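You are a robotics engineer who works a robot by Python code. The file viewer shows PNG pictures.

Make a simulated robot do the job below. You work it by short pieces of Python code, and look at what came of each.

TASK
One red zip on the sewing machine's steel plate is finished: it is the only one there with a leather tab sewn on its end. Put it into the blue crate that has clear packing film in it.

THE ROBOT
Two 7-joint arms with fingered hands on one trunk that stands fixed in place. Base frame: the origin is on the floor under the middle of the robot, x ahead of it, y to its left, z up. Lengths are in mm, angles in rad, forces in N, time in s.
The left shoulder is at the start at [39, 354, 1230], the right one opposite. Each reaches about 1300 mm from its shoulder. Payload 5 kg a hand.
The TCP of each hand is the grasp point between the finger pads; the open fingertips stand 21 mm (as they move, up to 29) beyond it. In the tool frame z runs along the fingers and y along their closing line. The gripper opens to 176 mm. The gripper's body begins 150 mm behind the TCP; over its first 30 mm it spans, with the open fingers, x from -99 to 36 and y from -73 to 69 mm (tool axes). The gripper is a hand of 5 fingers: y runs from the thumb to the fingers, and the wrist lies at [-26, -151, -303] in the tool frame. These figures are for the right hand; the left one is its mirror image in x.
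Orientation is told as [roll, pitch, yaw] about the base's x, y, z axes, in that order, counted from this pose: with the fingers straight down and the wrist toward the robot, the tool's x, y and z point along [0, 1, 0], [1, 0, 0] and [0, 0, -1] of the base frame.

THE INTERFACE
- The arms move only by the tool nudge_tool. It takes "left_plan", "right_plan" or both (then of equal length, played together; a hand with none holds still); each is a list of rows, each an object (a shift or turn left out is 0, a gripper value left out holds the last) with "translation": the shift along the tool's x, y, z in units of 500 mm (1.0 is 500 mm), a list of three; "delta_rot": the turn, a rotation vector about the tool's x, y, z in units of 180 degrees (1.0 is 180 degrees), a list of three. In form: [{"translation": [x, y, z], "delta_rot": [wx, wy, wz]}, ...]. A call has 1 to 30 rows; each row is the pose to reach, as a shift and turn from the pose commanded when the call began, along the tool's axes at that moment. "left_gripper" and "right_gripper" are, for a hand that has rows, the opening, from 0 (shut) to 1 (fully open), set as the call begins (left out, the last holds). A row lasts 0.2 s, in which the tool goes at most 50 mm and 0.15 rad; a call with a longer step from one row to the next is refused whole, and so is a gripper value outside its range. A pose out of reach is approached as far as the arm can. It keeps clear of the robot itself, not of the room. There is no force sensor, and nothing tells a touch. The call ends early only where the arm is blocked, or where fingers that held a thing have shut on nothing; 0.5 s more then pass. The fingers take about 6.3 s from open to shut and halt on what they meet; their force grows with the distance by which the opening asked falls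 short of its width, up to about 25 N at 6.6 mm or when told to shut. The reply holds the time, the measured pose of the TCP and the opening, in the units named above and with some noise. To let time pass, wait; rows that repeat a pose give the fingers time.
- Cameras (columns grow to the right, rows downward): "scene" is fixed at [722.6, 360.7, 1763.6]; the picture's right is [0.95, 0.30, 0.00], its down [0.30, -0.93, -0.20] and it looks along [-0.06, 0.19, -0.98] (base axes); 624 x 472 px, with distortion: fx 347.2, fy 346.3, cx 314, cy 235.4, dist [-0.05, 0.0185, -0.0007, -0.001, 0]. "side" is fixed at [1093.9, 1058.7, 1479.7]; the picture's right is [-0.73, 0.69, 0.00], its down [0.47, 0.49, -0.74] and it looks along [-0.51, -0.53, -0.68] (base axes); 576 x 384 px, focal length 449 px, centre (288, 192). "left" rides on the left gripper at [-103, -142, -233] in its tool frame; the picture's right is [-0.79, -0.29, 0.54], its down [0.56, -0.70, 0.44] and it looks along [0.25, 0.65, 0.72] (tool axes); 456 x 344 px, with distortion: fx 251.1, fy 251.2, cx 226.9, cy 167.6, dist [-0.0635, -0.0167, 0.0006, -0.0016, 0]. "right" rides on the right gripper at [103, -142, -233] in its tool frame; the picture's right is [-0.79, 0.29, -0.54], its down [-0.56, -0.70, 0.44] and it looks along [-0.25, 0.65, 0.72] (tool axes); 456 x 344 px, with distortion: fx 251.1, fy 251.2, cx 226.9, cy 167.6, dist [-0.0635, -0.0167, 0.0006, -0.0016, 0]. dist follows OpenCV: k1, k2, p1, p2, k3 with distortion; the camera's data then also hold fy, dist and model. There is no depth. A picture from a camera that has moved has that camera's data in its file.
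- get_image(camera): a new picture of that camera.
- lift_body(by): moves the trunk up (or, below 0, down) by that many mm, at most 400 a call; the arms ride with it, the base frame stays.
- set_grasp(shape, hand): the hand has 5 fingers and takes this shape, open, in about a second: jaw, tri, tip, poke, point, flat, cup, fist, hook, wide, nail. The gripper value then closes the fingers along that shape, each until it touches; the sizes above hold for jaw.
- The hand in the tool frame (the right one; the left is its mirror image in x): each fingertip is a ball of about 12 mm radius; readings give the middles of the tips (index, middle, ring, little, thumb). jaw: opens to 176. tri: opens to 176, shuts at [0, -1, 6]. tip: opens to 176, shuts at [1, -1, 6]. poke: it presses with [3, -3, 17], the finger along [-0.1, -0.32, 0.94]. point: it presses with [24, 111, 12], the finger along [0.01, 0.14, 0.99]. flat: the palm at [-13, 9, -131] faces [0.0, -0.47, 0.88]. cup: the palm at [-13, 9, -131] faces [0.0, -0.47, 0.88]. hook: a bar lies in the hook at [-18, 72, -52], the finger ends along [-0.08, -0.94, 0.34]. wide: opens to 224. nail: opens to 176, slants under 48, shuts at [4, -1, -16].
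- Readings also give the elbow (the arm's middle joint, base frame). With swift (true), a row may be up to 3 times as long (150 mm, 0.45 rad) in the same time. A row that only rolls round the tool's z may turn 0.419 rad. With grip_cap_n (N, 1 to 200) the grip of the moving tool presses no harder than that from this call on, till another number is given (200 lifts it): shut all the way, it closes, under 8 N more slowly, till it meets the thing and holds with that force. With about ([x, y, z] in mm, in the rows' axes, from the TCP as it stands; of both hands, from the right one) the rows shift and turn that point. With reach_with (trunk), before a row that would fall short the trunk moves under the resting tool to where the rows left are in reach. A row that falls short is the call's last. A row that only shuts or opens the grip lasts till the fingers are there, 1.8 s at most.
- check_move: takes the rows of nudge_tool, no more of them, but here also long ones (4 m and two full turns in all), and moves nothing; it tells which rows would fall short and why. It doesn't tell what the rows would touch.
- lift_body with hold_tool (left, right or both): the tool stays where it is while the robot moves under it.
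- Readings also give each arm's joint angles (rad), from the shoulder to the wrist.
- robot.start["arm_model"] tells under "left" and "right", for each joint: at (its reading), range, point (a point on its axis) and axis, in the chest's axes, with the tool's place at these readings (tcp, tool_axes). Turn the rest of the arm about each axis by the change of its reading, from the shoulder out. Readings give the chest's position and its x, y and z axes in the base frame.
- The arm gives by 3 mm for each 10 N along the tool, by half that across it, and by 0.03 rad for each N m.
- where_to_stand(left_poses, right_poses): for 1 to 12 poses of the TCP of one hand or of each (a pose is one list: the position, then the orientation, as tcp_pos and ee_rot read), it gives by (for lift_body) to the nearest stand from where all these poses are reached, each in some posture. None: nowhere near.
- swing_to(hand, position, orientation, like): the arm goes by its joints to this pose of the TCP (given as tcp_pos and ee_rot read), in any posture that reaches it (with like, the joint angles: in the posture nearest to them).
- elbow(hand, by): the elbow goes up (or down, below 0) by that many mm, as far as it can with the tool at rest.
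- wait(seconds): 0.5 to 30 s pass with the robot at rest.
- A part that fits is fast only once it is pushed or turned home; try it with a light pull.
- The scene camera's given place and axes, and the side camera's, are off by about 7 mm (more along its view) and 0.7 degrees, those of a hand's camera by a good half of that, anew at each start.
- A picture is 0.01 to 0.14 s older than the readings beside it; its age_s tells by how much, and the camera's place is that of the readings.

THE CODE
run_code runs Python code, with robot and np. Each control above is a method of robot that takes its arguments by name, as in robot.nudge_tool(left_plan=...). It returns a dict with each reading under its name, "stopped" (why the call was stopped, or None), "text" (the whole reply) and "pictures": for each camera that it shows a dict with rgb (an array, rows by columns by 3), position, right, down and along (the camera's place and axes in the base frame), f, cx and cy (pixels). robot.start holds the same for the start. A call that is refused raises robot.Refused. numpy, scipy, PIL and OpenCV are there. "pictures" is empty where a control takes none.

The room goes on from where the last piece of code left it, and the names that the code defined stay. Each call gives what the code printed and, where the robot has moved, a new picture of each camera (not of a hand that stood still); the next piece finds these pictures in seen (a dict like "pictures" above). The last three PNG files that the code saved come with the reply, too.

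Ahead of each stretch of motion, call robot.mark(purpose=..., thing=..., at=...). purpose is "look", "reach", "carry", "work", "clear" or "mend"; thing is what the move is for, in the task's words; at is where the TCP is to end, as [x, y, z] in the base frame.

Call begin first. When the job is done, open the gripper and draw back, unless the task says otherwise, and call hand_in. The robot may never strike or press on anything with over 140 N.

Request:
begin()

```text
The code runs in /workdir/runs/start0.
t: 0.0
left_tcp_pos: [574.4, 761.1, 1004.5]
left_ee_rot: [0.0, 0.002, 0.002]
left_grip_width: 175.5
left_shape: jaw
left_fingertips: [[-10.2, 100.4, 6.1], [18.7, 99.6, 6.9], [47.6, 101.3, -0.2], [74.4, 97.1, -32.1], [-0.1, -100.7, 3.7]]
left_joint angles: [0.089, 1.033, 0.667, 2.021, 1.164, -1.707, 0.089]
left_elbow: [71.5, 797.0, 994.7]
right_tcp_pos: [650.5, 126.9, 1019.8]
right_ee_rot: [-0.001, 0.0, 0.001]
right_grip_width: 175.6
right_shape: jaw
right_fingertips: [[10.7, 100.1, 5.9], [-19.4, 100.7, 7.0], [-47.7, 101.8, -0.5], [-75.9, 97.9, -32.0], [0.0, -100.8, 3.9]]
right_joint angles: [1.428, -0.007, -1.168, 1.84, 0.714, -2.039, 1.438]
right_elbow: [531.7, -313.1, 1138.3]
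trunk travel left (down, up): [-390.0, 411.0]
chest position: [38.0, 1.0, 1230.6]
chest axes: [[0.996, -0.0002, -0.0899], [0.0002, 1.0, -0.0002], [0.0899, 0.0002, 0.996]]
at 0 s; pictures: scene, right, left, side
```

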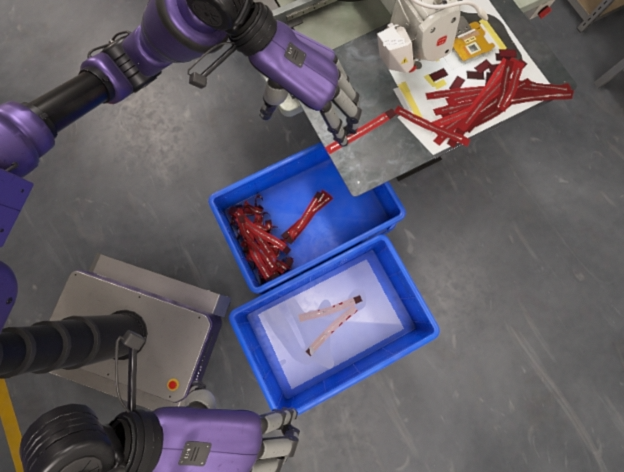

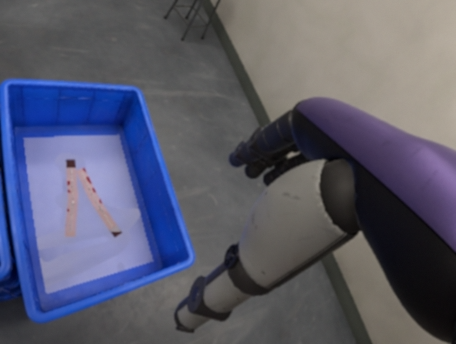

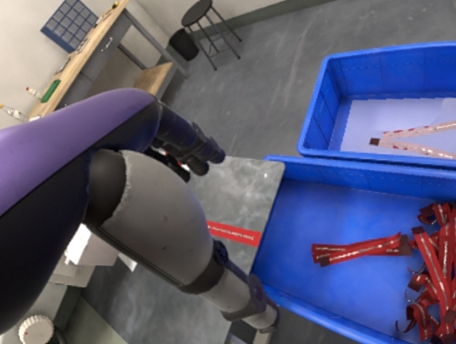

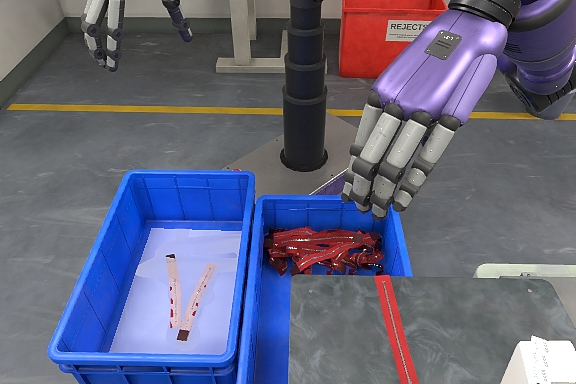

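```python
from PIL import Image
import cv2
S=robot.start
print(S.keys())
P=S['pictures']
for k,v in P.items():
    print(k,{a:b for a,b in v.items() if a!='rgb'})
def crop(p,box,s,name):
    im=Image.fromarray(np.asarray(p['rgb']).astype(np.uint8)).crop(box)
    im=im.resize((int(im.width*s),int(im.height*s)),Image.BICUBIC); im.save(name)
crop(P['scene'],(300,20,590,210),5,'a.png')
crop(P['side'],(250,200,576,384),4,'b.png')
crop(P['left'],(130,120,360,344),5,'c.png')
print(S['arm_model'])
```

```text
dict_keys(['stopped', 'text', 't', 'left_tcp_pos', 'left_ee_rot', 'left_grip_width', 'left_shape', 'left_fingertips', 'left_joint angles', 'left_elbow', 'right_tcp_pos', 'right_ee_rot', 'right_grip_width', 'right_shape', 'right_fingertips', 'right_joint angles', 'right_elbow', 'trunk travel left (down, up)', 'chest position', 'chest axes', 'pictures', 'arm_model'])
scene {'position': array([ 722.6,  360.7, 1763.6]), 'right': array([0.9526, 0.3043, 0.    ]), 'down': array([ 0.2981, -0.9331, -0.201 ]), 'along': array([-0.0612,  0.1915, -0.9796]), 'f': 347.2, 'cx': 314.0, 'cy': 235.4, 'fy': 346.3, 'dist': array([-0.05  ,  0.0185, -0.0007, -0.001 ,  0.    ]), 'model': 'radial', 'age_s': 0.087}
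right {'position': array([ 507. ,  229.6, 1251.8]), 'right': array([ 0.2878, -0.7908,  0.5401]), 'down': array([-0.7018, -0.558 , -0.443 ]), 'along': array([ 0.6517, -0.2515, -0.7156]), 'f': 251.1, 'cx': 226.9, 'cy': 167.6, 'fy': 251.2, 'dist': array([-0.0635, -0.0167,  0.0006, -0.0016,  0.    ]), 'model': 'radial', 'age_s': 0.054}
left {'position': array([ 431.1,  656.8, 1237.7]), 'right': array([-0.2866, -0.7909, -0.5406]), 'down': array([-0.7042,  0.5565, -0.4409]), 'along': array([ 0.6495,  0.2543, -0.7165]), 'f': 251.1, 'cx': 226.9, 'cy': 167.6, 'fy': 251.2, 'dist': array([-0.0635, -0.0167,  0.0006, -0.0016,  0.    ]), 'model': 'radial', 'age_s': 0.033}
side {'position': array([1093.9, 1058.7, 1479.7]), 'right': array([-0.7253,  0.6884,  0.    ]), 'down': array([ 0.4655,  0.4905, -0.7367]), 'along': array([-0.5072, -0.5343, -0.6762]), 'f': 448.6, 'cx': 288.0, 'cy': 192.0, 'age_s': 0.051}
{'left': {'at': [0.08954, 1.03289, 0.66724, 2.02109, 1.16396, -1.70763, 0.08988], 'range': [[-1.15192, 2.96706], [-0.40143, 2.56563], [-2.56563, 2.56563], [0.03491, 2.51327], [-2.86234, 2.86234], [-2.00713, 2.00713], [-3.00197, 3.00197]], 'point': [[2.4, 268.2, -0.6], [2.4, 353.9, -0.6], [10.4, 482.5, -76.9], [55.6, 794.3, -232.4], [162.0, 814.7, -125.9], [359.6, 787.0, 115.7], [397.0, 787.2, 75.4]], 'axis': [[0.0, -1.0, -0.0002], [0.9946, 0.0, 0.1036], [-0.0531, -0.8589, 0.5094], [0.6854, -0.4023, -0.607], [-0.6307, 0.0886, -0.7709], [-0.063, -0.996, -0.0628], [-0.6802, -0.0032, 0.733]], 'slides': [False, False, False, False, False, False, False], 'tcp': [540.5, 761.8, -170.0], 'tool_axes': [[-0.0028, 1.0, 0.0018], [0.9948, 0.0026, 0.1021], [0.1021, 0.0021, -0.9948]]}, 'right': {'at': [1.42733, -0.00768, -1.16728, 1.83888, 0.71349, -2.03837, 1.43815], 'range': [[-1.15192, 2.96706],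 [-0.40143, 2.56563], [-2.56563, 2.56563], [0.03491, 2.51327], [-2.86234, 2.86234], [-2.00713, 2.00713], [-3.00197, 3.00197]], 'point': [[2.4, -268.6, -0.7], [2.4, -354.4, -0.7], [150.9, -353.2, -20.0], [499.1, -316.7, -50.7], [502.1, -177.0, 9.1], [432.9, 100.2, 137.8], [470.4, 100.2, 97.6]], 'axis': [[0.0, -1.0, -0.0002], [-0.1288, 0.0002, -0.9917], [0.9916, 0.0078, -0.1288], [0.1215, -0.3929, 0.9115], [-0.2207, 0.8847, 0.4107], [0.7253, -0.1327, 0.6756], [0.6816, 0.0003, -0.7317]], 'slides': [False, False, False, False, False, False, False], 'tcp': [614.3, 126.6, -147.5], 'tool_axes': [[0.0002, 1.0, 0.0005], [0.9946, -0.0002, 0.104], [0.104, 0.0005, -0.9946]]}}
at 0 s; pictures: a.png, b.png, c.png
```

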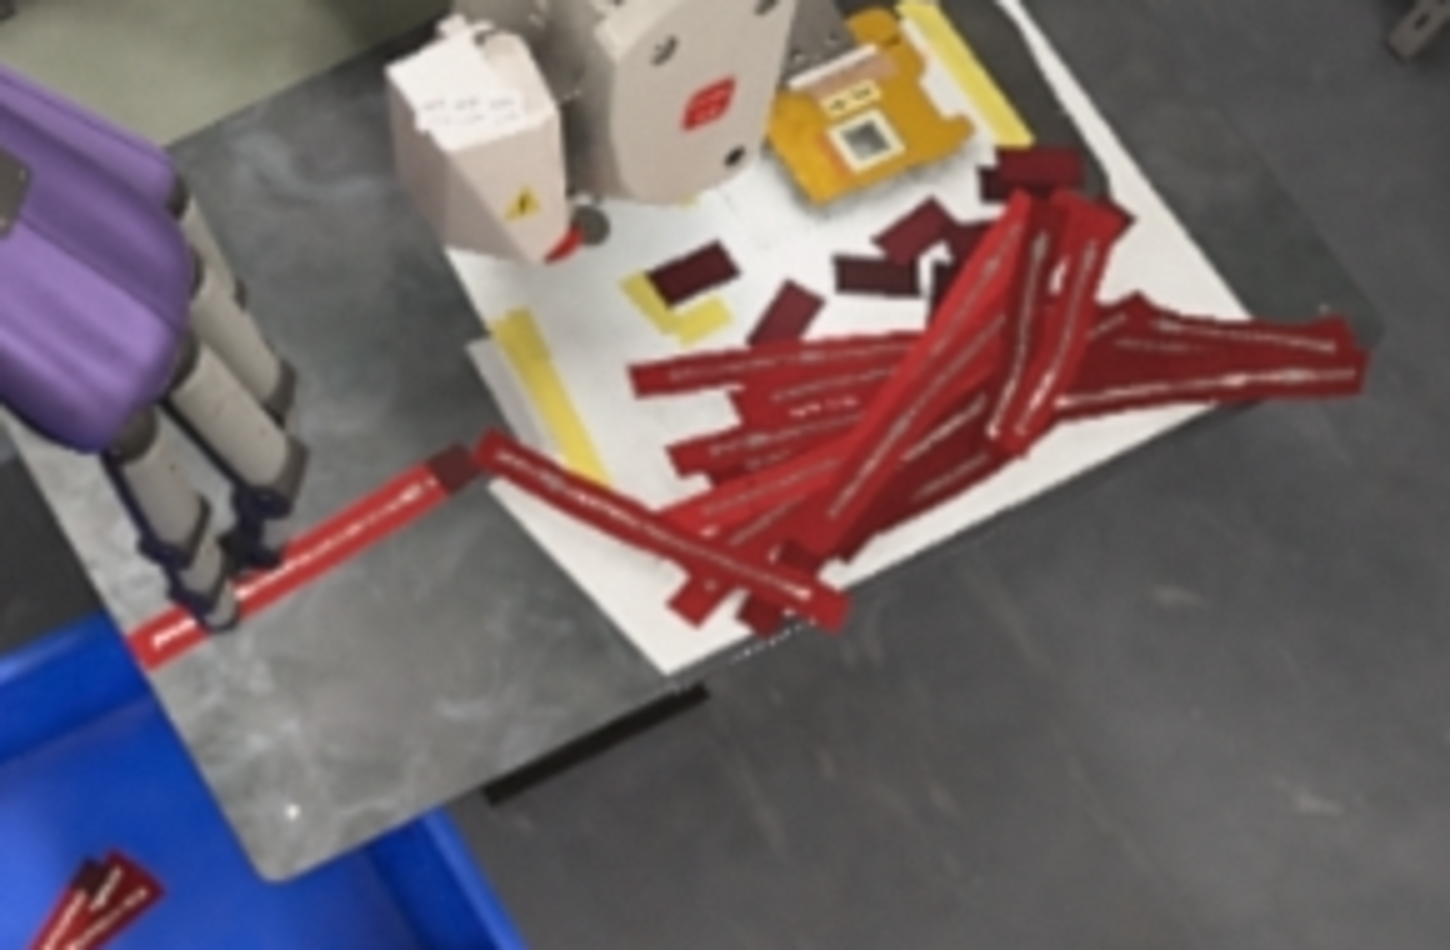

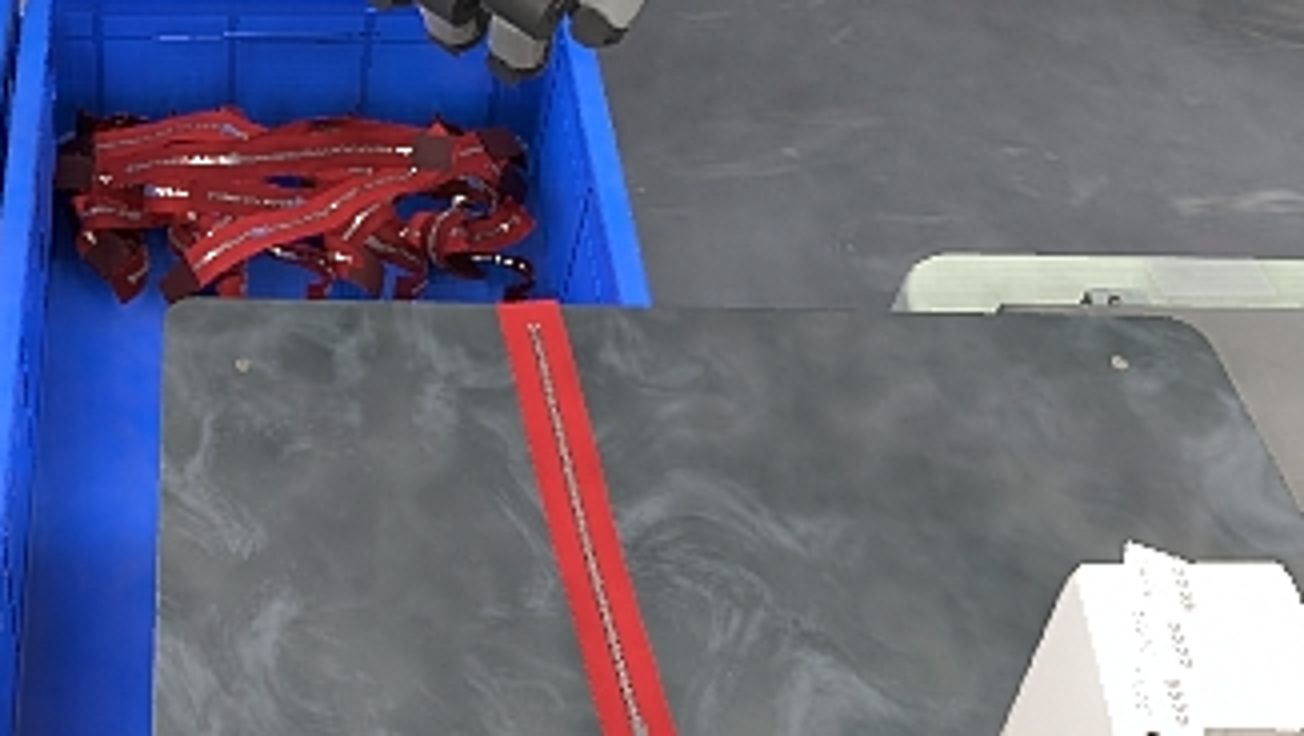

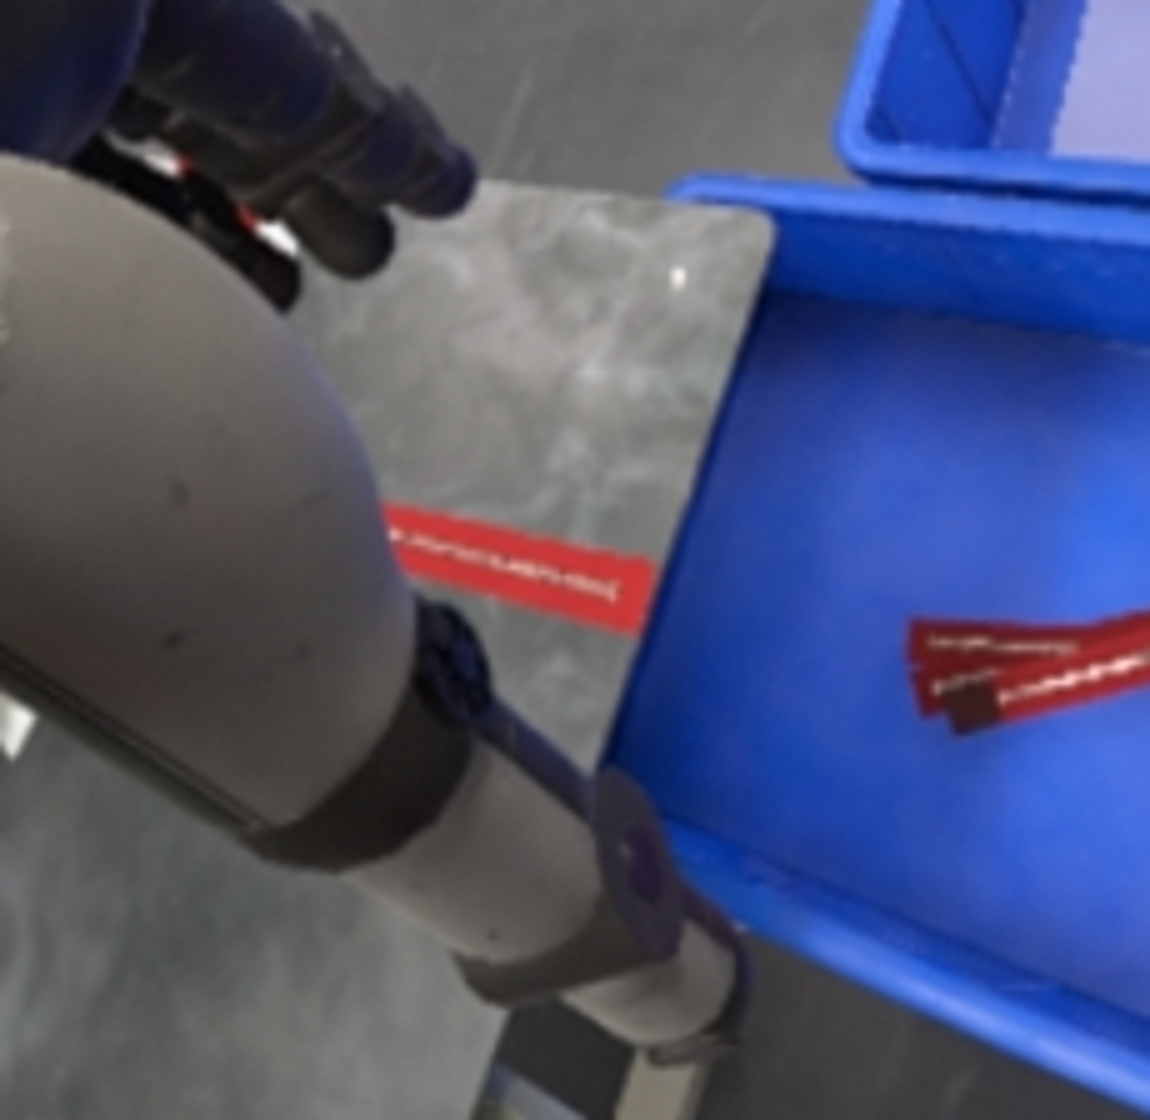

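```python
def ray(p,u,v):
    K=np.array([[p['f'],0,p['cx']],[0,p.get('fy',p['f']),p['cy']],[0,0,1.]])
    d=np.array(p.get('dist',np.zeros(5)),float)
    x,y=cv2.undistortPoints(np.array([[[u,v]]],float),K,d)[0,0]
    r=x*np.array(p['right'])+y*np.array(p['down'])+np.array(p['along'])
    return np.array(p['position'],float),r/np.linalg.norm(r)
def proj(p,X):
    X=np.atleast_2d(X)-np.array(p['position'])
    C=np.c_[X@p['right'],X@p['down'],X@p['along']]
    K=np.array([[p['f'],0,p['cx']],[0,p.get('fy',p['f']),p['cy']],[0,0,1.]])
    d=np.array(p.get('dist',np.zeros(5)),float)
    return cv2.projectPoints(C,np.zeros(3),np.zeros(3),K,d)[0][:,0]
def tri(*rs):
    A=np.zeros((3,3));b=np.zeros(3)
    for o,d in rs:
        M=np.eye(3)-np.outer(d,d);A+=M;b+=M@o
    X=np.linalg.solve(A,b)
    return X.round(1),[round(np.linalg.norm(np.cross(X-o,d)),1) for o,d in rs]
def onz(p,u,v,z):
    o,d=ray(p,u,v);return (o+d*(z-o[2])/d[2]).round(1)
sc,sd,lf,rt=P['scene'],P['side'],P['left'],P['right']
def A(x,y): return (300+x/5-.5,20+y/5-.5)
def B(x,y): return (250+x/4-.5,200+y/4-.5)
def C(x,y): return (130+x/5-.5,120+y/5-.5)
print('screw',tri(ray(sc,*A(293,811)),ray(sd,*B(242,365)),ray(lf,*C(678,275))))
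print('zip c1',tri(ray(sc,*A(150,670)),ray(sd,*B(498,304)),ray(lf,*C(660,560))))
print('zip c2',tri(ray(sc,*A(127,637)),ray(sd,*B(556,301)),ray(lf,*C(635,637))))
print('teeth end',tri(ray(sc,*A(155,643)),ray(sd,*B(533,325)),ray(lf,*C(616,590))))
for a,b,c in [(A(293,811),B(242,365),C(678,275)),(A(155,643),B(533,325),C(616,590))]:
    print(tri(ray(sc,*a),ray(sd,*b)),tri(ray(sc,*a),ray(lf,*c)),tri(ray(sd,*b),ray(lf,*c)))
crop(sc,(195,130,455,430),4,'a.png')
crop(sd,(30,150,330,384),4,'b.png')
crop(rt,(0,60,220,344),4,'c.png')
```

```text
screw (array([739.3, 739.3, 806. ]), [np.float64(2.8), np.float64(3.6), np.float64(4.7)])
zip c1 (array([632.6, 797.6, 807.3]), [np.float64(1.5), np.float64(4.1), np.float64(5.2)])
zip c2 (array([612. , 816. , 806.8]), [np.float64(1.4), np.float64(3.3), np.float64(2.6)])
teeth end (array([630.6, 816.6, 807.8]), [np.float64(2.0), np.float64(3.8), np.float64(4.0)])
(array([737. , 741.2, 801.1]), [np.float64(0.5), np.float64(0.5)]) (array([736.2, 734.8, 816.2]), [np.float64(0.6), np.float64(0.6)]) (array([741.3, 739.4, 805.6]), [np.float64(3.8), np.float64(3.8)])
(array([627.6, 818.2, 803.7]), [np.float64(1.1), np.float64(1.1)]) (array([629.7, 811.1, 816.9]), [np.float64(0.1), np.float64(0.1)]) (array([631.9, 817.3, 808.4]), [np.float64(3.7), np.float64(3.7)])
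at 0 s; pictures: a.png, b.png, c.png
```

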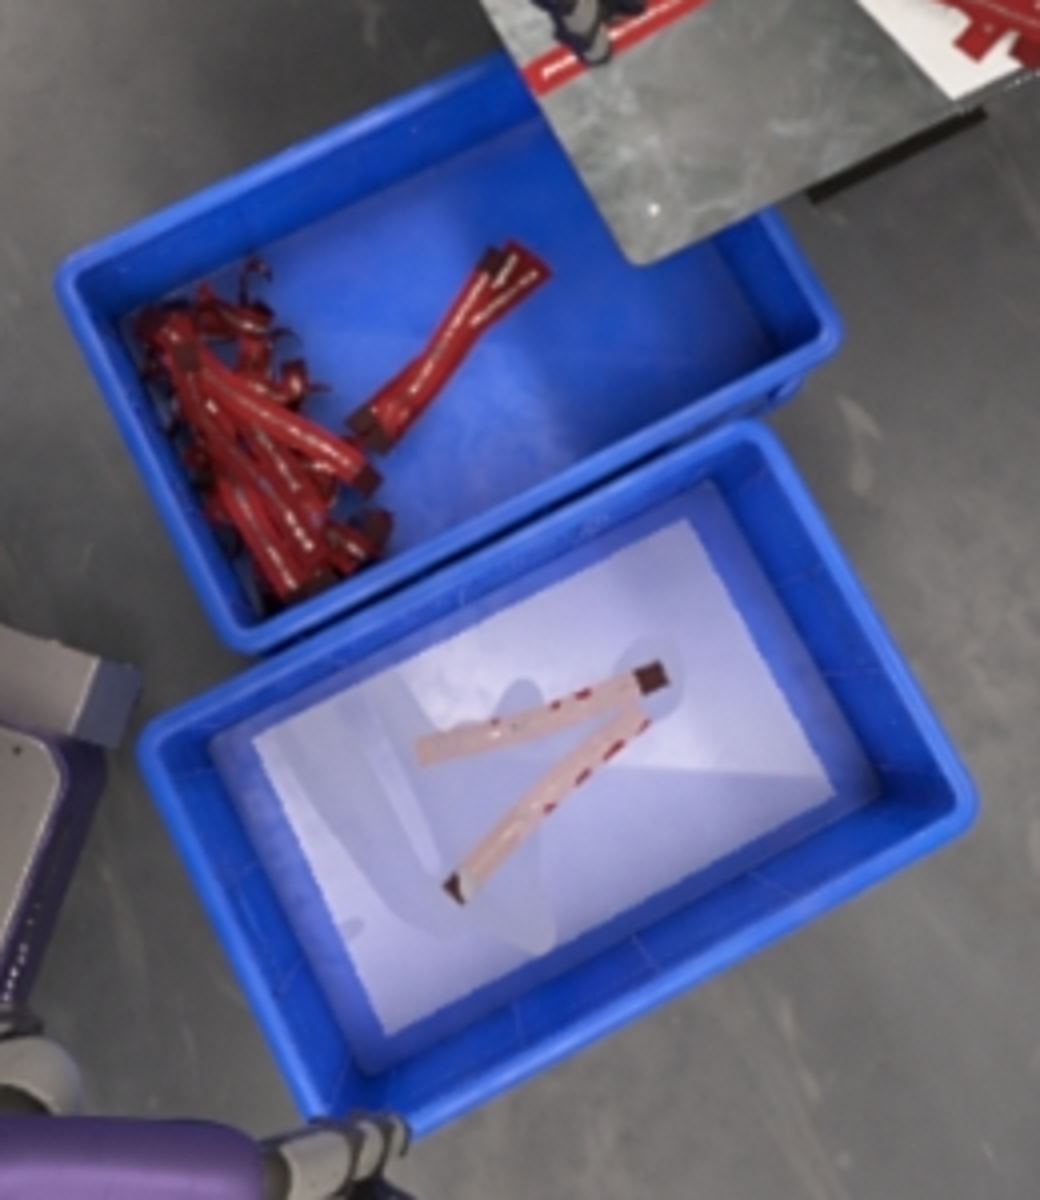

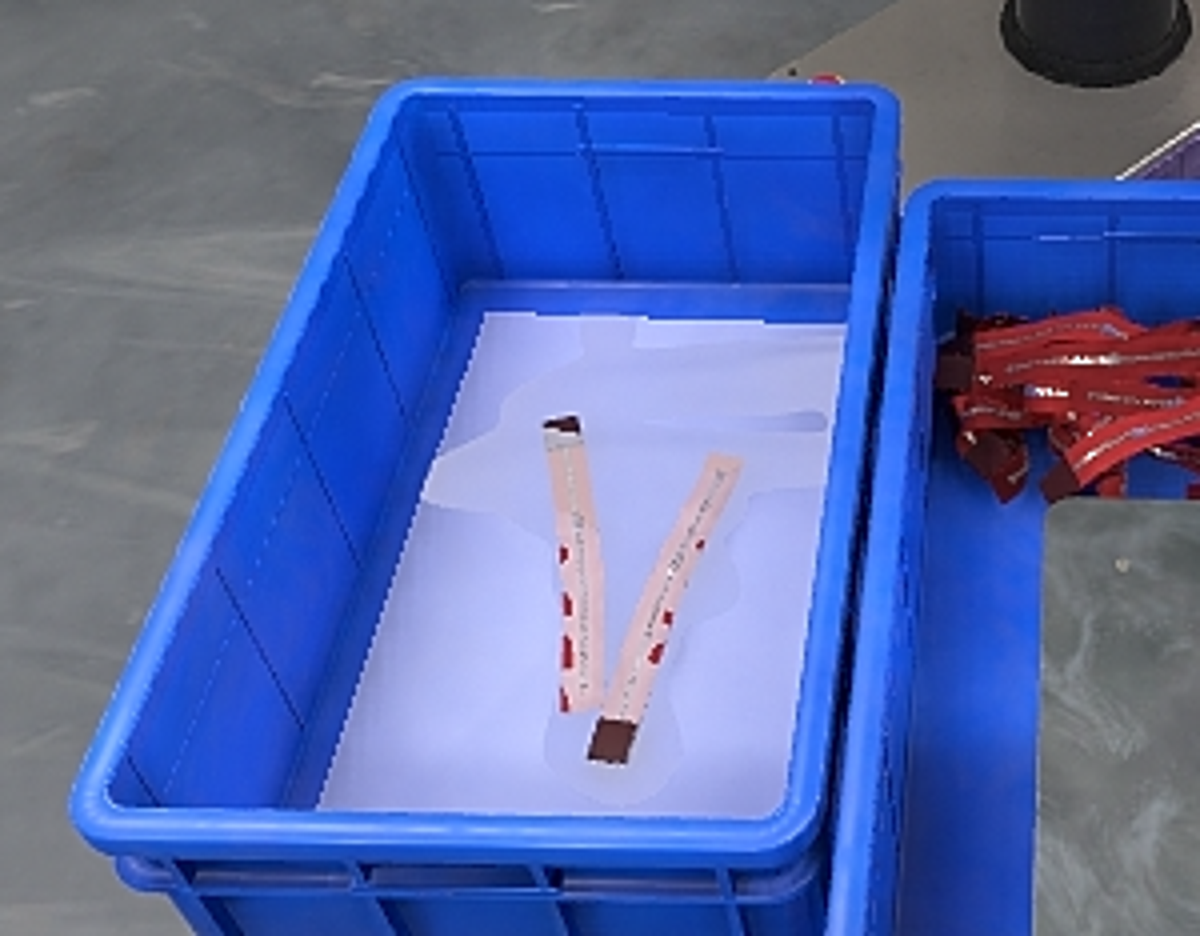

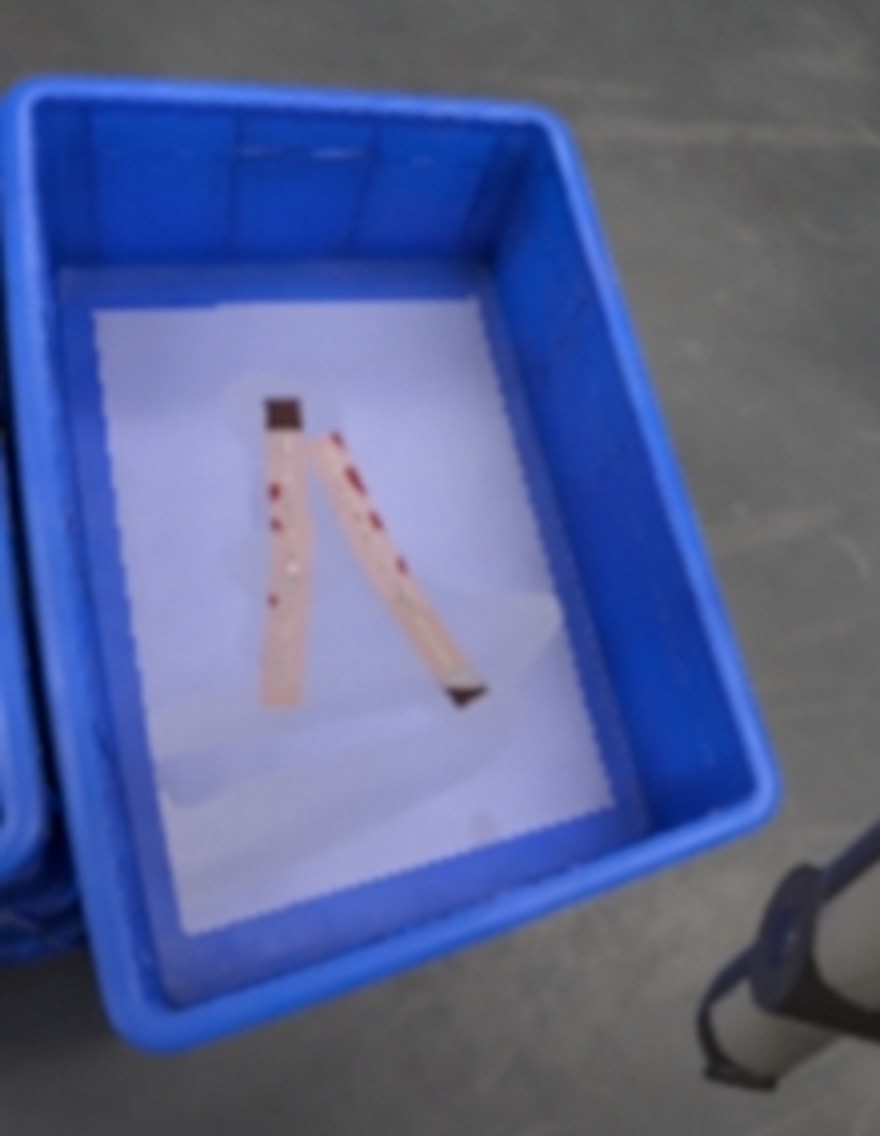

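```python
def A2(x,y): return (195+x/4-.5,130+y/4-.5)
def B2(x,y): return (30+x/4-.5,150+y/4-.5)
def C2(x,y): return (0+x/4-.5,60+y/4-.5)
print('tab1',tri(ray(sc,*A2(651,676)),ray(sd,*B2(612,741)),ray(rt,*C2(283,414))))
print('tab2',tri(ray(sc,*A2(454,887)),ray(sd,*B2(563,424)),ray(rt,*C2(466,695))))
print('rim near-left',tri(ray(sc,*A2(153,742)),ray(sd,*B2(885,95)),ray(rt,*C2(140,1035))))
print('rim far-left',tri(ray(sc,*A2(755,433)),ray(sd,*B2(800,840)),ray(rt,*C2(20,90))))
print('rim far-right',tri(ray(sc,*A2(968,810)),ray(sd,*B2(92,820)),ray(rt,*C2(555,113))))
print('rim near-right',tri(ray(sd,*B2(398,90)),ray(rt,*C2(768,805))))
print('other rim near-right',tri(ray(sc,*A2(240,640)),ray(sd,*B2(922,192))))
z=806
for n,q in dict(tab_c=A(455,467),tab_e1=A(462,441),tab_e2=A(481,472),end1=A(150,670),end2=A(127,637),mid=A(330,545),corner=A(268,885),edge=A(0,430),other1=A(488,430),other2=A(474,462),otherend=A(845,610),platefront=A(668,680)).items(): print(n,onz(sc,*q,z))
for n,q in dict(e1=B(498,304),e2=B(556,301),b1=B(603,735),b2=B(677,735),corner=B(165,298),edge=B(1180,318),edge2=B(650,307),side=B(153,735)).items(): print('side',n,onz(sd,*q,z))
for n,q in dict(e1=C(660,560),e2=C(635,637),b1=C(385,500),b2=C(410,577),corner=C(782,213),edge=C(608,765)).items(): print('left',n,onz(lf,*q,z))
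print('box top', tri(ray(sc,*A(450,147)),ray(sd,*B(1078,565))),tri(ray(sc,*A(388,72)),ray(sd,*B(1280,565))))
```

```text
tab1 (array([875.5, 437.1, 434. ]), [np.float64(6.0), np.float64(2.1), np.float64(4.7)])
tab2 (array([757. , 197.5, 439.5]), [np.float64(5.9), np.float64(2.4), np.float64(4.0)])
rim near-left (array([483. , 252.6, 630.4]), [np.float64(2.5), np.float64(2.8), np.float64(4.0)])
rim far-left (array([878.5, 653.8, 616. ]), [np.float64(5.6), np.float64(4.5), np.float64(4.9)])
rim far-right (array([1130. ,  403. ,  625.3]), [np.float64(8.6), np.float64(4.7), np.float64(7.9)])
rim near-right (array([734.8,   2. , 628.6]), [np.float64(1.6), np.float64(1.6)])
other rim near-right (array([525.5, 351.5, 630. ]), [np.float64(2.9), np.float64(2.9)])
tab_c [769.3 984.9 806. ]
tab_e1 [ 768.9 1003.5  806. ]
tab_e2 [785.4 986.6 806. ]
end1 [631.  798.8 806. ]
end2 [611.6 814.9 806. ]
mid [710.6 910.4 806. ]
corner [735.3 691.7 806. ]
edge [496.3 923.2 806. ]
other1 [ 782.3 1015.9  806. ]
other2 [779.6 991.9 806. ]
otherend [1019.6  966.6  806. ]
platefront [927.1 888.2 806. ]
side e1 [630.4 801.1 806. ]
side e2 [609.6 818.5 806. ]
side b1 [760.4 954.7 806. ]
side b2 [740. 974. 806.]
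side corner [739.5 692.8 806. ]
side edge [ 409.9 1021.2  806. ]
side edge2 [580.9 850.4 806. ]
side side [884.1 837.2 806. ]
left e1 [636.2 793.8 806. ]
left e2 [614.6 814.8 806. ]
left b1 [728.9 902.  806. ]
left b2 [688.2 900.5 806. ]
left corner [740.1 685.4 806. ]
left edge [577.3 842.9 806. ]
box top (array([ 708.9, 1048.2,  988.5]), [np.float64(2.5), np.float64(2.5)]) (array([ 664.5, 1088.5,  985. ]), [np.float64(4.4), np.float64(4.4)])
at 0 s; pictures: none, as the robot has not moved
```

```python
from scipy.spatial.transform import Rotation as Rot, Slerp
R0=np.array([[0,1,0],[1,0,0],[0,0,-1.]]).T
def Rof(rpy): return Rot.from_euler('xyz',rpy).as_matrix()@R0
def rows(p0,Ra,poses):
    return [dict(translation=(Ra.T@(np.array(p)-p0)/500).tolist(),delta_rot=(Rot.from_matrix(Ra.T@R).as_rotvec()/np.pi).tolist()) for p,R in poses]
def avg(cam,n=8):
    L=[robot.get_image(camera=cam)['pictures'][cam] for _ in range(n)]
    p=dict(L[0]); p['rgb']=np.mean([np.asarray(q['rgb'],float) for q in L],0)
    for k in('position','right','down','along'): p[k]=np.mean([q[k] for q in L],0)
    return p
sd0=avg('side');sc0=avg('scene');lf0=avg('left');rt0=avg('right')
crop(sd0,(350,265,450,384),10,'a.png')
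crop(sc0,(220,0,400,170),7,'b.png')
crop(lf0,(0,200,300,344),5,'c.png')
for z in (700,740,780): print(z,onz(sd,480,264,z),onz(sd,474,277,z))
E=np.array([621.,808,806]); yaw=np.radians(50); d=np.array([np.cos(yaw),np.sin(yaw),0]); n=np.array([-d[1],d[0],0]); Z=np.array([0,0,1.])
rs=[robot.get_image(camera='left') for _ in range(10)]
print(rs[0].keys())
cp=np.array(S['left_tcp_pos']);cR=Rof([0,0,0])
for th in (50,60,70):
    Rg=Rof([0,-np.radians(th),yaw])
    r=robot.check_move(left_plan=rows(cp,cR,[(E-60*d+10*Z,Rg),(E+30*d,Rg),(E-30*d,Rg),(E+250*Z,Rof([0,-.5,yaw])),(np.array([806,328,950.]),Rof([0,-.3,.3])),(np.array([780,300,520.]),Rof([0,-.0,.3]))]))
    print(th,r['text'])
```

```text
700 [364.8 900.7 700. ] [406.  909.7 700. ]
740 [402.2 908.8 740. ] [441.3 917.3 740. ]
780 [439.6 917.  780. ] [476.6 925.  780. ]
dict_keys(['stopped', 'text', 'taken', 'pictures'])
50 every row is in reach
left fingertips at the last pose, as now bent (base frame): [[878.0, 322.0, 513.0], [869.0, 351.0, 512.0], [861.0, 379.0, 520.0], [850.0, 404.0, 552.0], [682.0, 273.0, 515.0]]
60 every row is in reach
left fingertips at the last pose, as now bent (base frame): [[878.0, 322.0, 513.0], [869.0, 351.0, 512.0], [861.0, 379.0, 520.0], [850.0, 404.0, 552.0], [682.0, 273.0, 515.0]]
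70 every row is in reach
left fingertips at the last pose, as now bent (base frame): [[878.0, 322.0, 513.0], [869.0, 351.0, 512.0], [861.0, 379.0, 520.0], [850.0, 404.0, 552.0], [682.0, 273.0, 515.0]]
at 0 s; pictures: scene, side, a.png, b.png, c.png
```

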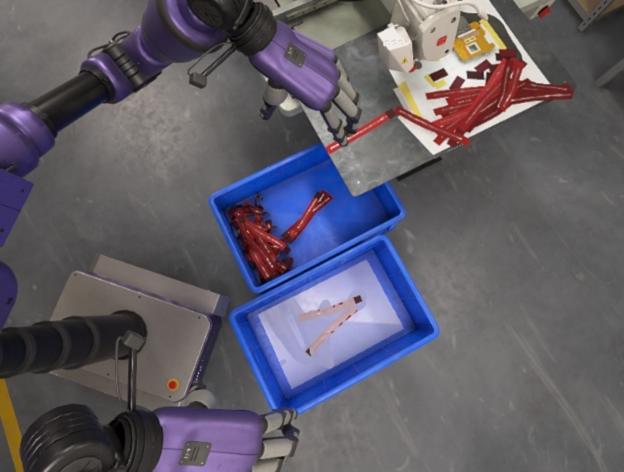

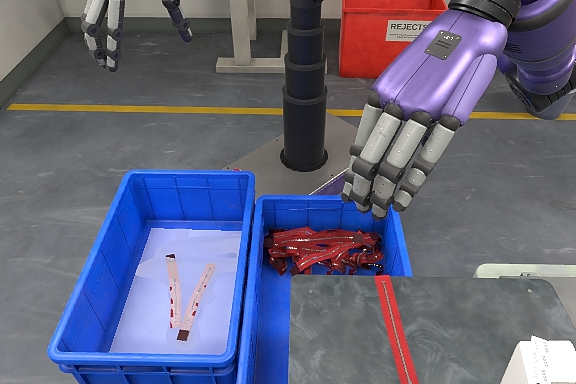

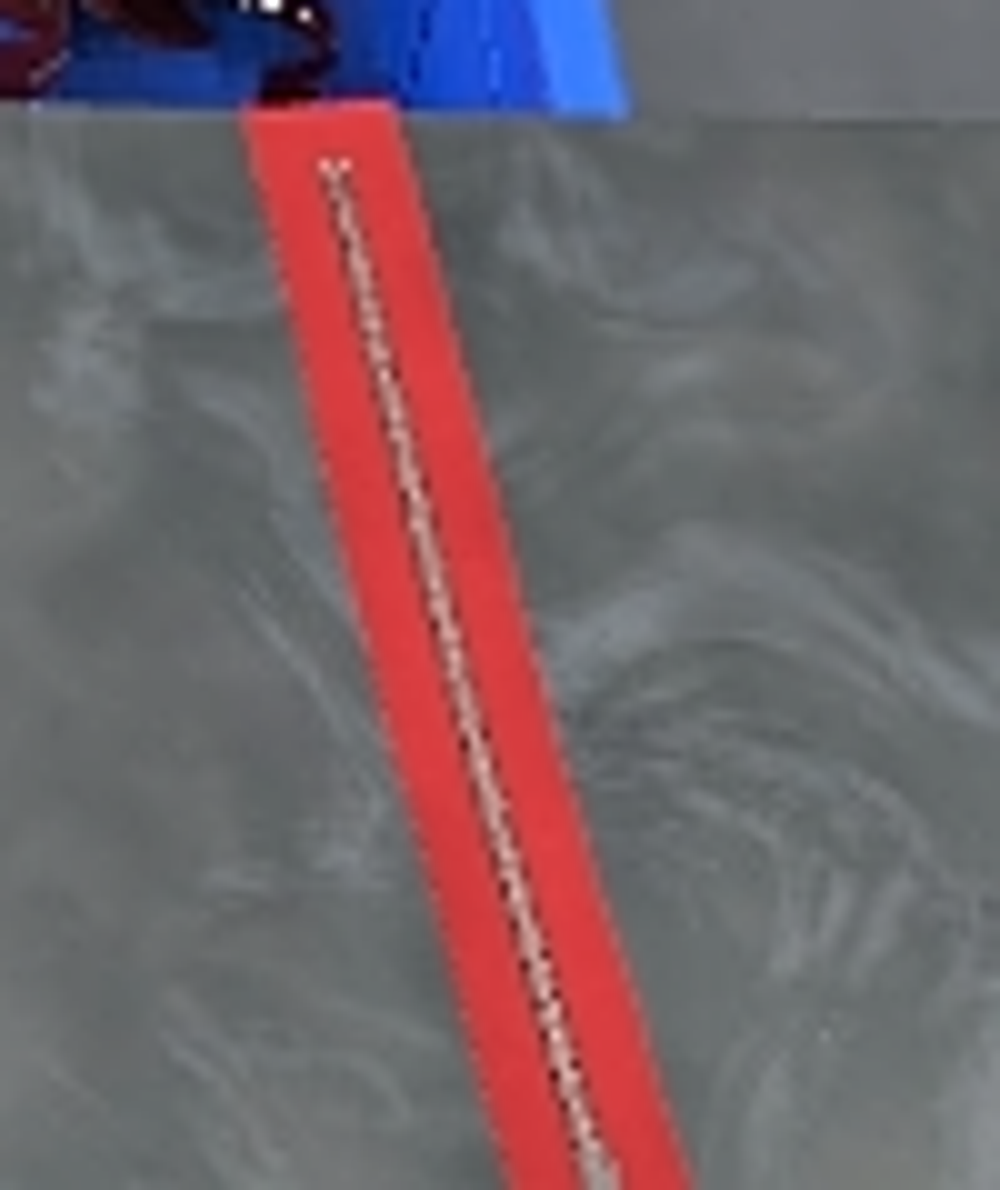

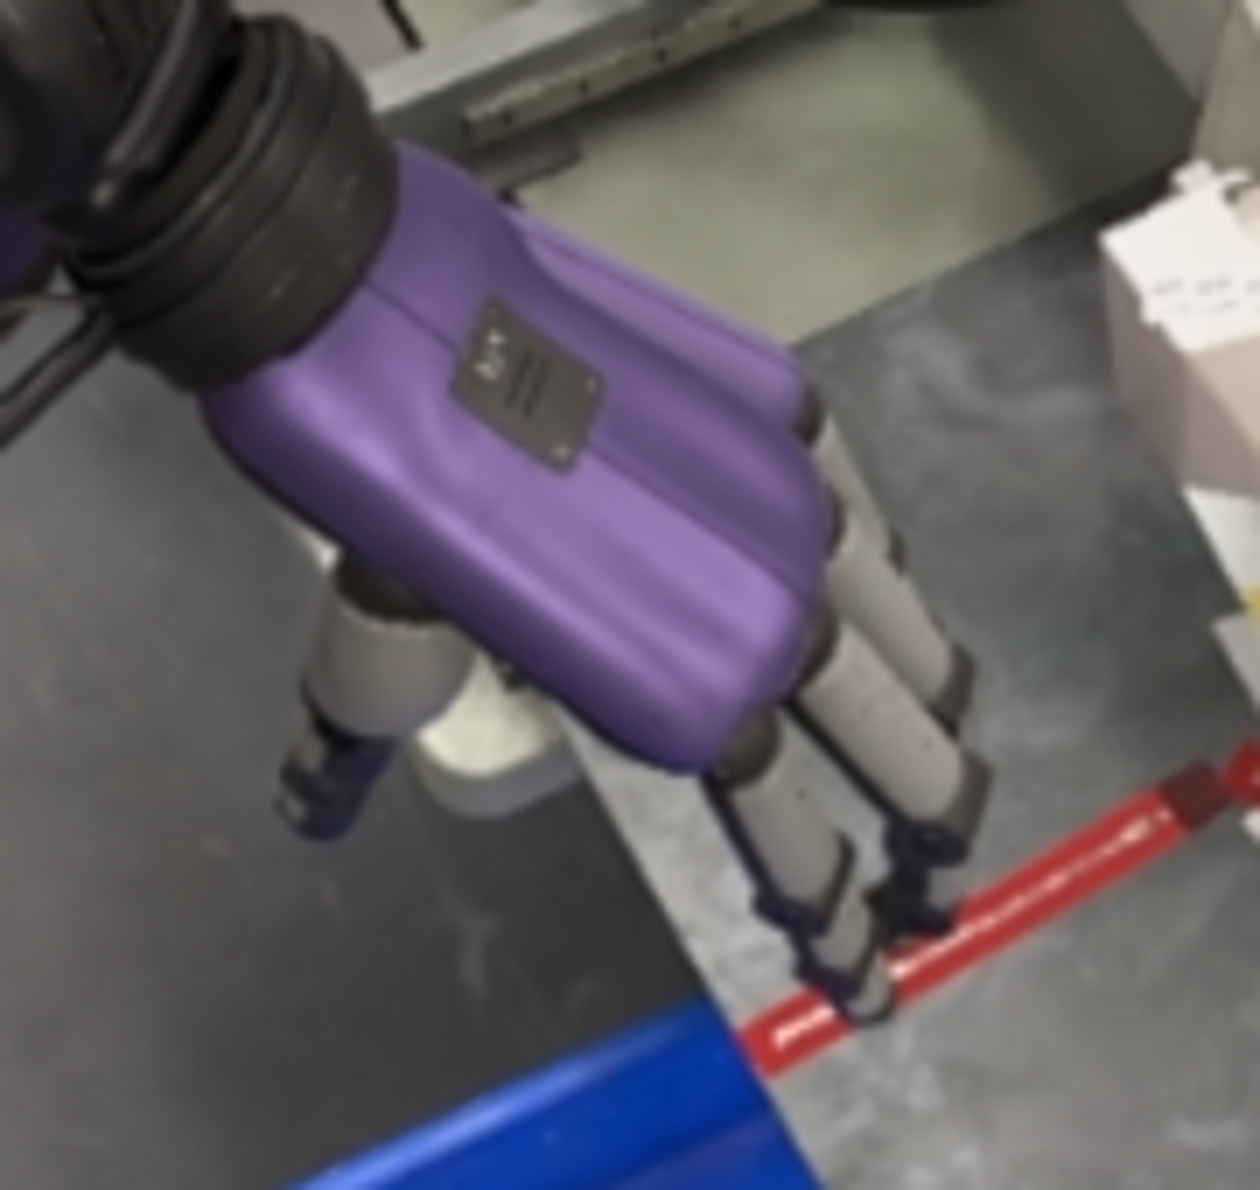

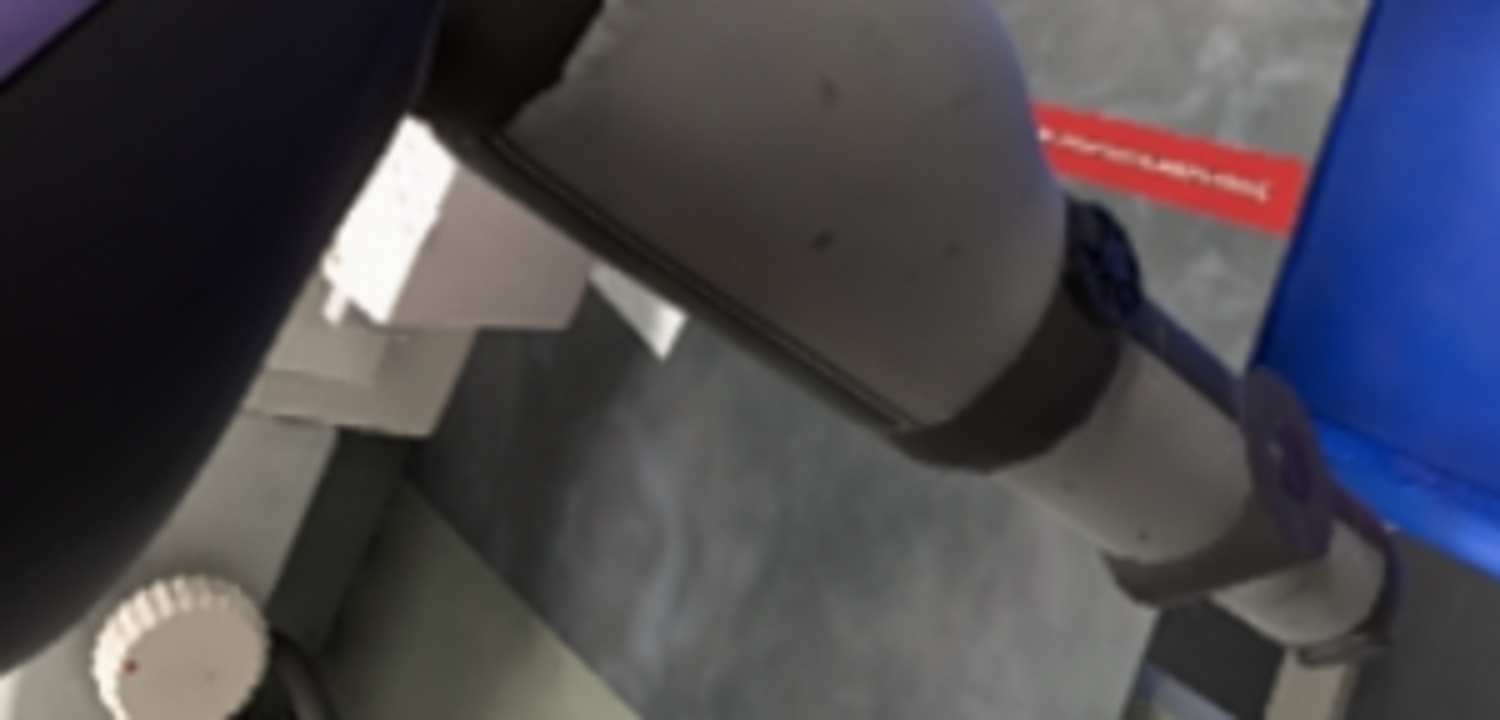

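```python
th=np.radians(60); Rg=Rof([0,-th,yaw])
robot.mark(purpose='reach',thing='finished red zip with the leather tab',at=(E+20*d-8*Z).round().tolist())
r=robot.set_grasp(shape='tip',hand='left'); print(r['text'])
```

```text
t: 0.9
left_tcp_pos: [573.1, 762.5, 1004.9]
left_ee_rot: [0.006, 0.002, 0.005]
left_grip_width: 168.7
left_shape: tip
left_fingertips: [[0.6, 99.6, 4.8], [15.5, -6.3, -74.3], [44.0, -11.9, -93.9], [63.5, -15.8, -98.9], [-0.1, -100.7, 3.7]]
left_joint angles: [0.087, 1.035, 0.67, 2.023, 1.162, -1.709, 0.093]
left_elbow: [71.5, 797.0, 994.7]
right_tcp_pos: [650.8, 126.6, 1019.9]
right_ee_rot: [-0.001, 0.001, 0.001]
right_grip_width: 175.6
right_shape: jaw
right_fingertips: [[10.7, 100.1, 5.9], [-19.4, 100.7, 7.0], [-47.7, 101.8, -0.5], [-75.9, 97.9, -32.0], [0.0, -100.8, 3.9]]
right_joint angles: [1.428, -0.007, -1.166, 1.838, 0.714, -2.039, 1.436]
right_elbow: [531.7, -313.1, 1138.3]
trunk travel left (down, up): [-390.0, 411.0]
chest position: [37.9, 0.9, 1230.6]
chest axes: [[0.996, -0.0002, -0.0897], [0.0002, 1.0, -0.0001], [0.0897, 0.0001, 0.996]]
at 1 s; pictures: scene, left, side
```

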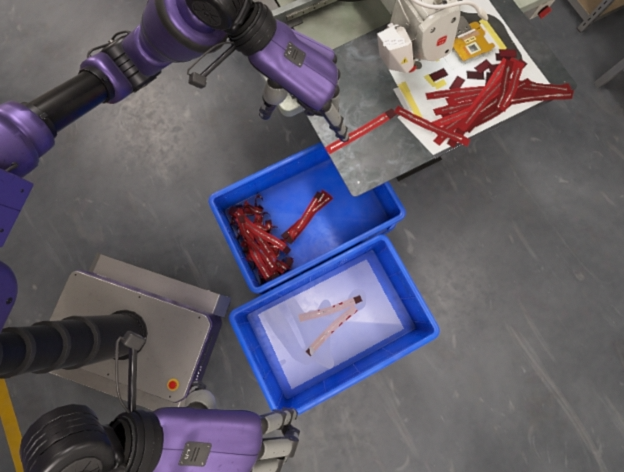

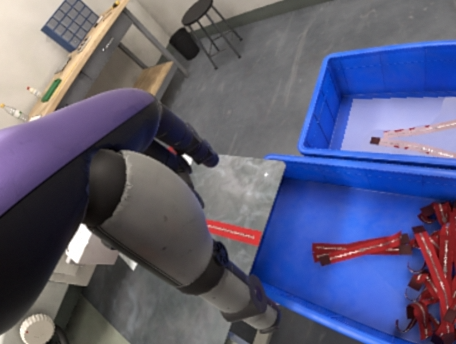

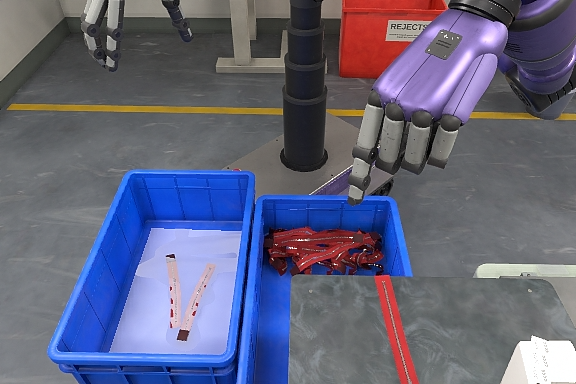

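```python
def seg(p0,Ra,p1,Rb,N,ease=True):
    sl=Slerp([0,1],Rot.from_matrix([Ra,Rb])); out=[]
    for i in range(1,N+1):
        t=i/N; s=t*t*(3-2*t) if ease else t
        out.append((p0+(p1-p0)*s,sl(s).as_matrix()))
    return out
def show(r):
    print('stopped',r['stopped'],'t',r['t'])
    for k in ('left_tcp_pos','left_ee_rot','left_grip_width','left_fingertips','left_joint angles','left_elbow','chest position'): print(k,np.array(r[k]).tolist())
    R=Rof(r['left_ee_rot']);p=np.array(r['left_tcp_pos']);T=np.array(r['left_fingertips'])@R.T+p
    F=np.array([d,n,Z])
    print('err(d,n,z)',(F@(p-cp)).round(1),'rot err',Rot.from_matrix(cR.T@R).as_rotvec().round(4))
    print('index',T[0].round(1),(F@(T[0]-E)).round(1),'thumb',T[4].round(1),(F@(T[4]-E)).round(1))
def go(poses,**kw):
    global cp,cR,last
    r=robot.nudge_tool(left_plan=rows(cp,cR,poses),**kw)
    cp,cR=np.array(poses[-1][0]),poses[-1][1]; last=r
    show(r); return r
path=seg(cp,cR,E-50*d+5*Z,Rg,22)
c=robot.check_move(left_plan=rows(cp,cR,path)); print(c['text'])
if 'every row is in reach' in c['text']:
    r=go(path,left_gripper=0.2)
```

```text
every row is in reach
left fingertips at the last pose, as now bent (base frame): [[621.0, 813.0, 896.0], [527.0, 724.0, 847.0], [496.0, 729.0, 849.0], [473.0, 735.0, 853.0], [556.0, 735.0, 721.0]]
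stopped None t 10.7
left_tcp_pos [587.1, 771.6, 811.9]
left_ee_rot [0.015, -1.05, 0.856]
left_grip_width 43.1
left_fingertips [[-10.2, 28.8, 6.0], [22.3, -7.0, -82.3], [44.4, -12.6, -96.5], [62.8, -14.1, -108.3], [-0.1, -31.2, 5.1]]
left_joint angles [-0.319, 0.215, 0.272, 2.145, -1.22, -0.756, 1.386]
left_elbow [-114.4, 471.2, 764.0]
chest position [37.8, 1.0, 1230.7]
err(d,n,z) [0.3 2.6 0.9] rot err [-0.0029  0.0006  0.0083]
index [607.6 779.8 833.8] [-30.2  -7.9  27.8] thumb [579.8 763.2 782.3] [-60.8   2.7 -23.7]
at 11 s; pictures: scene, left, side
```

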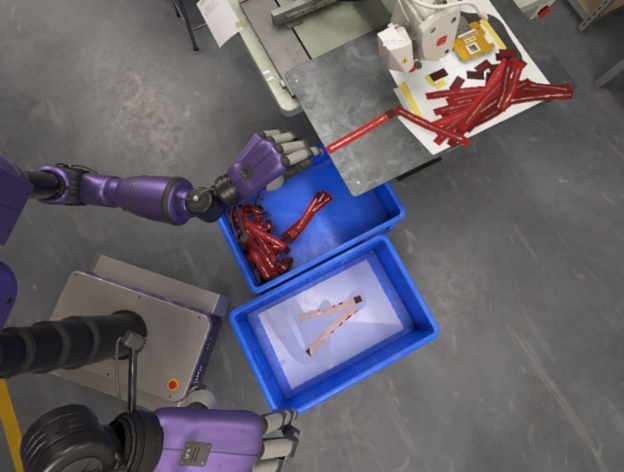

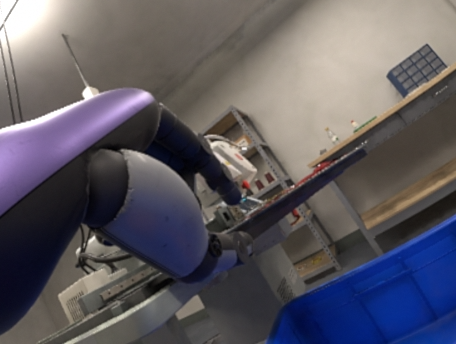

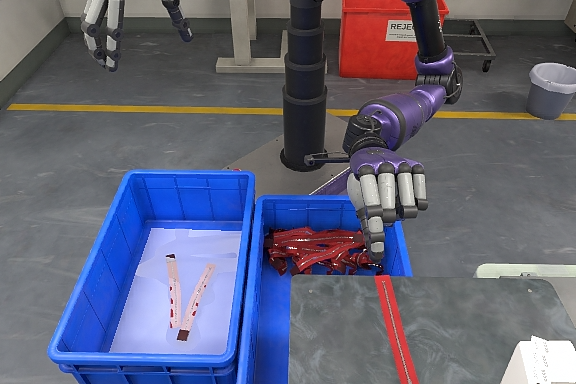

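```python
sd1=avg('side');sc1=avg('scene');lf1=avg('left',12)
print(lf1['position'])
def level(p,target,f=1800,W=1300,H=900):
    o=np.array(p['position']);a=np.array(target)-o;a[2]=0;a/=np.linalg.norm(a);rg=np.cross(a,Z);dn=-Z
    u,v=np.meshgrid(np.arange(W)-W/2,np.arange(H)-H/2)
    X=o+300*(a+u[...,None]/f*rg+v[...,None]/f*dn)
    m=proj(p,X.reshape(-1,3)).reshape(H,W,2).astype(np.float32)
    im=cv2.remap(np.asarray(p['rgb']).astype(np.float32),m[...,0],m[...,1],cv2.INTER_CUBIC)
    im=(255*(np.clip(im,0,255)/255)**0.7).astype(np.uint8)
    return dict(rgb=im,position=o,right=rg,down=dn,along=a,f=f,cx=W/2,cy=H/2)
def tips(r): return np.array(r['left_fingertips'])@Rof(r['left_ee_rot']).T+np.array(r['left_tcp_pos'])
e=np.array([-1,1,0])/np.sqrt(2)
def annot(p,r,name,box=None,s=1,extra=[]):
    im=Image.fromarray(np.asarray(p['rgb']).astype(np.uint8))
    if box is None: box=(0,0,im.width,im.height)
    im=im.crop(box); im=np.array(im.resize((int(im.width*s),int(im.height*s)),Image.BICUBIC))
    def px(X): return tuple(np.round((proj(p,X)[0]+.5-np.array(box[:2]))*s-.5).astype(int).tolist())
    for T in tips(r)[[0,4]]:
        cv2.circle(im,px(T),int(12*p['f']*s/((T-p['position'])@p['along'])),(0,255,0),1)
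    for X in extra: cv2.circle(im,px(X),2,(255,255,0),-1)
    Image.fromarray(im).save(name)
L1=level(lf1,E)
annot(L1,last,'a.png',extra=[E+k*e for k in (-165,-100,-50,-13.5,13.5,100)])
annot(sd1,last,'b.png',(330,190,450,330),8,extra=[E+k*e for k in (-13.5,13.5)])
annot(sc1,last,'c.png',(270,95,410,205),8,extra=[E+k*e for k in (-13.5,13.5)])
```

```text
[489.81666667 495.46666667 803.4       ]
at 16 s; pictures: a.png, b.png, c.png
```

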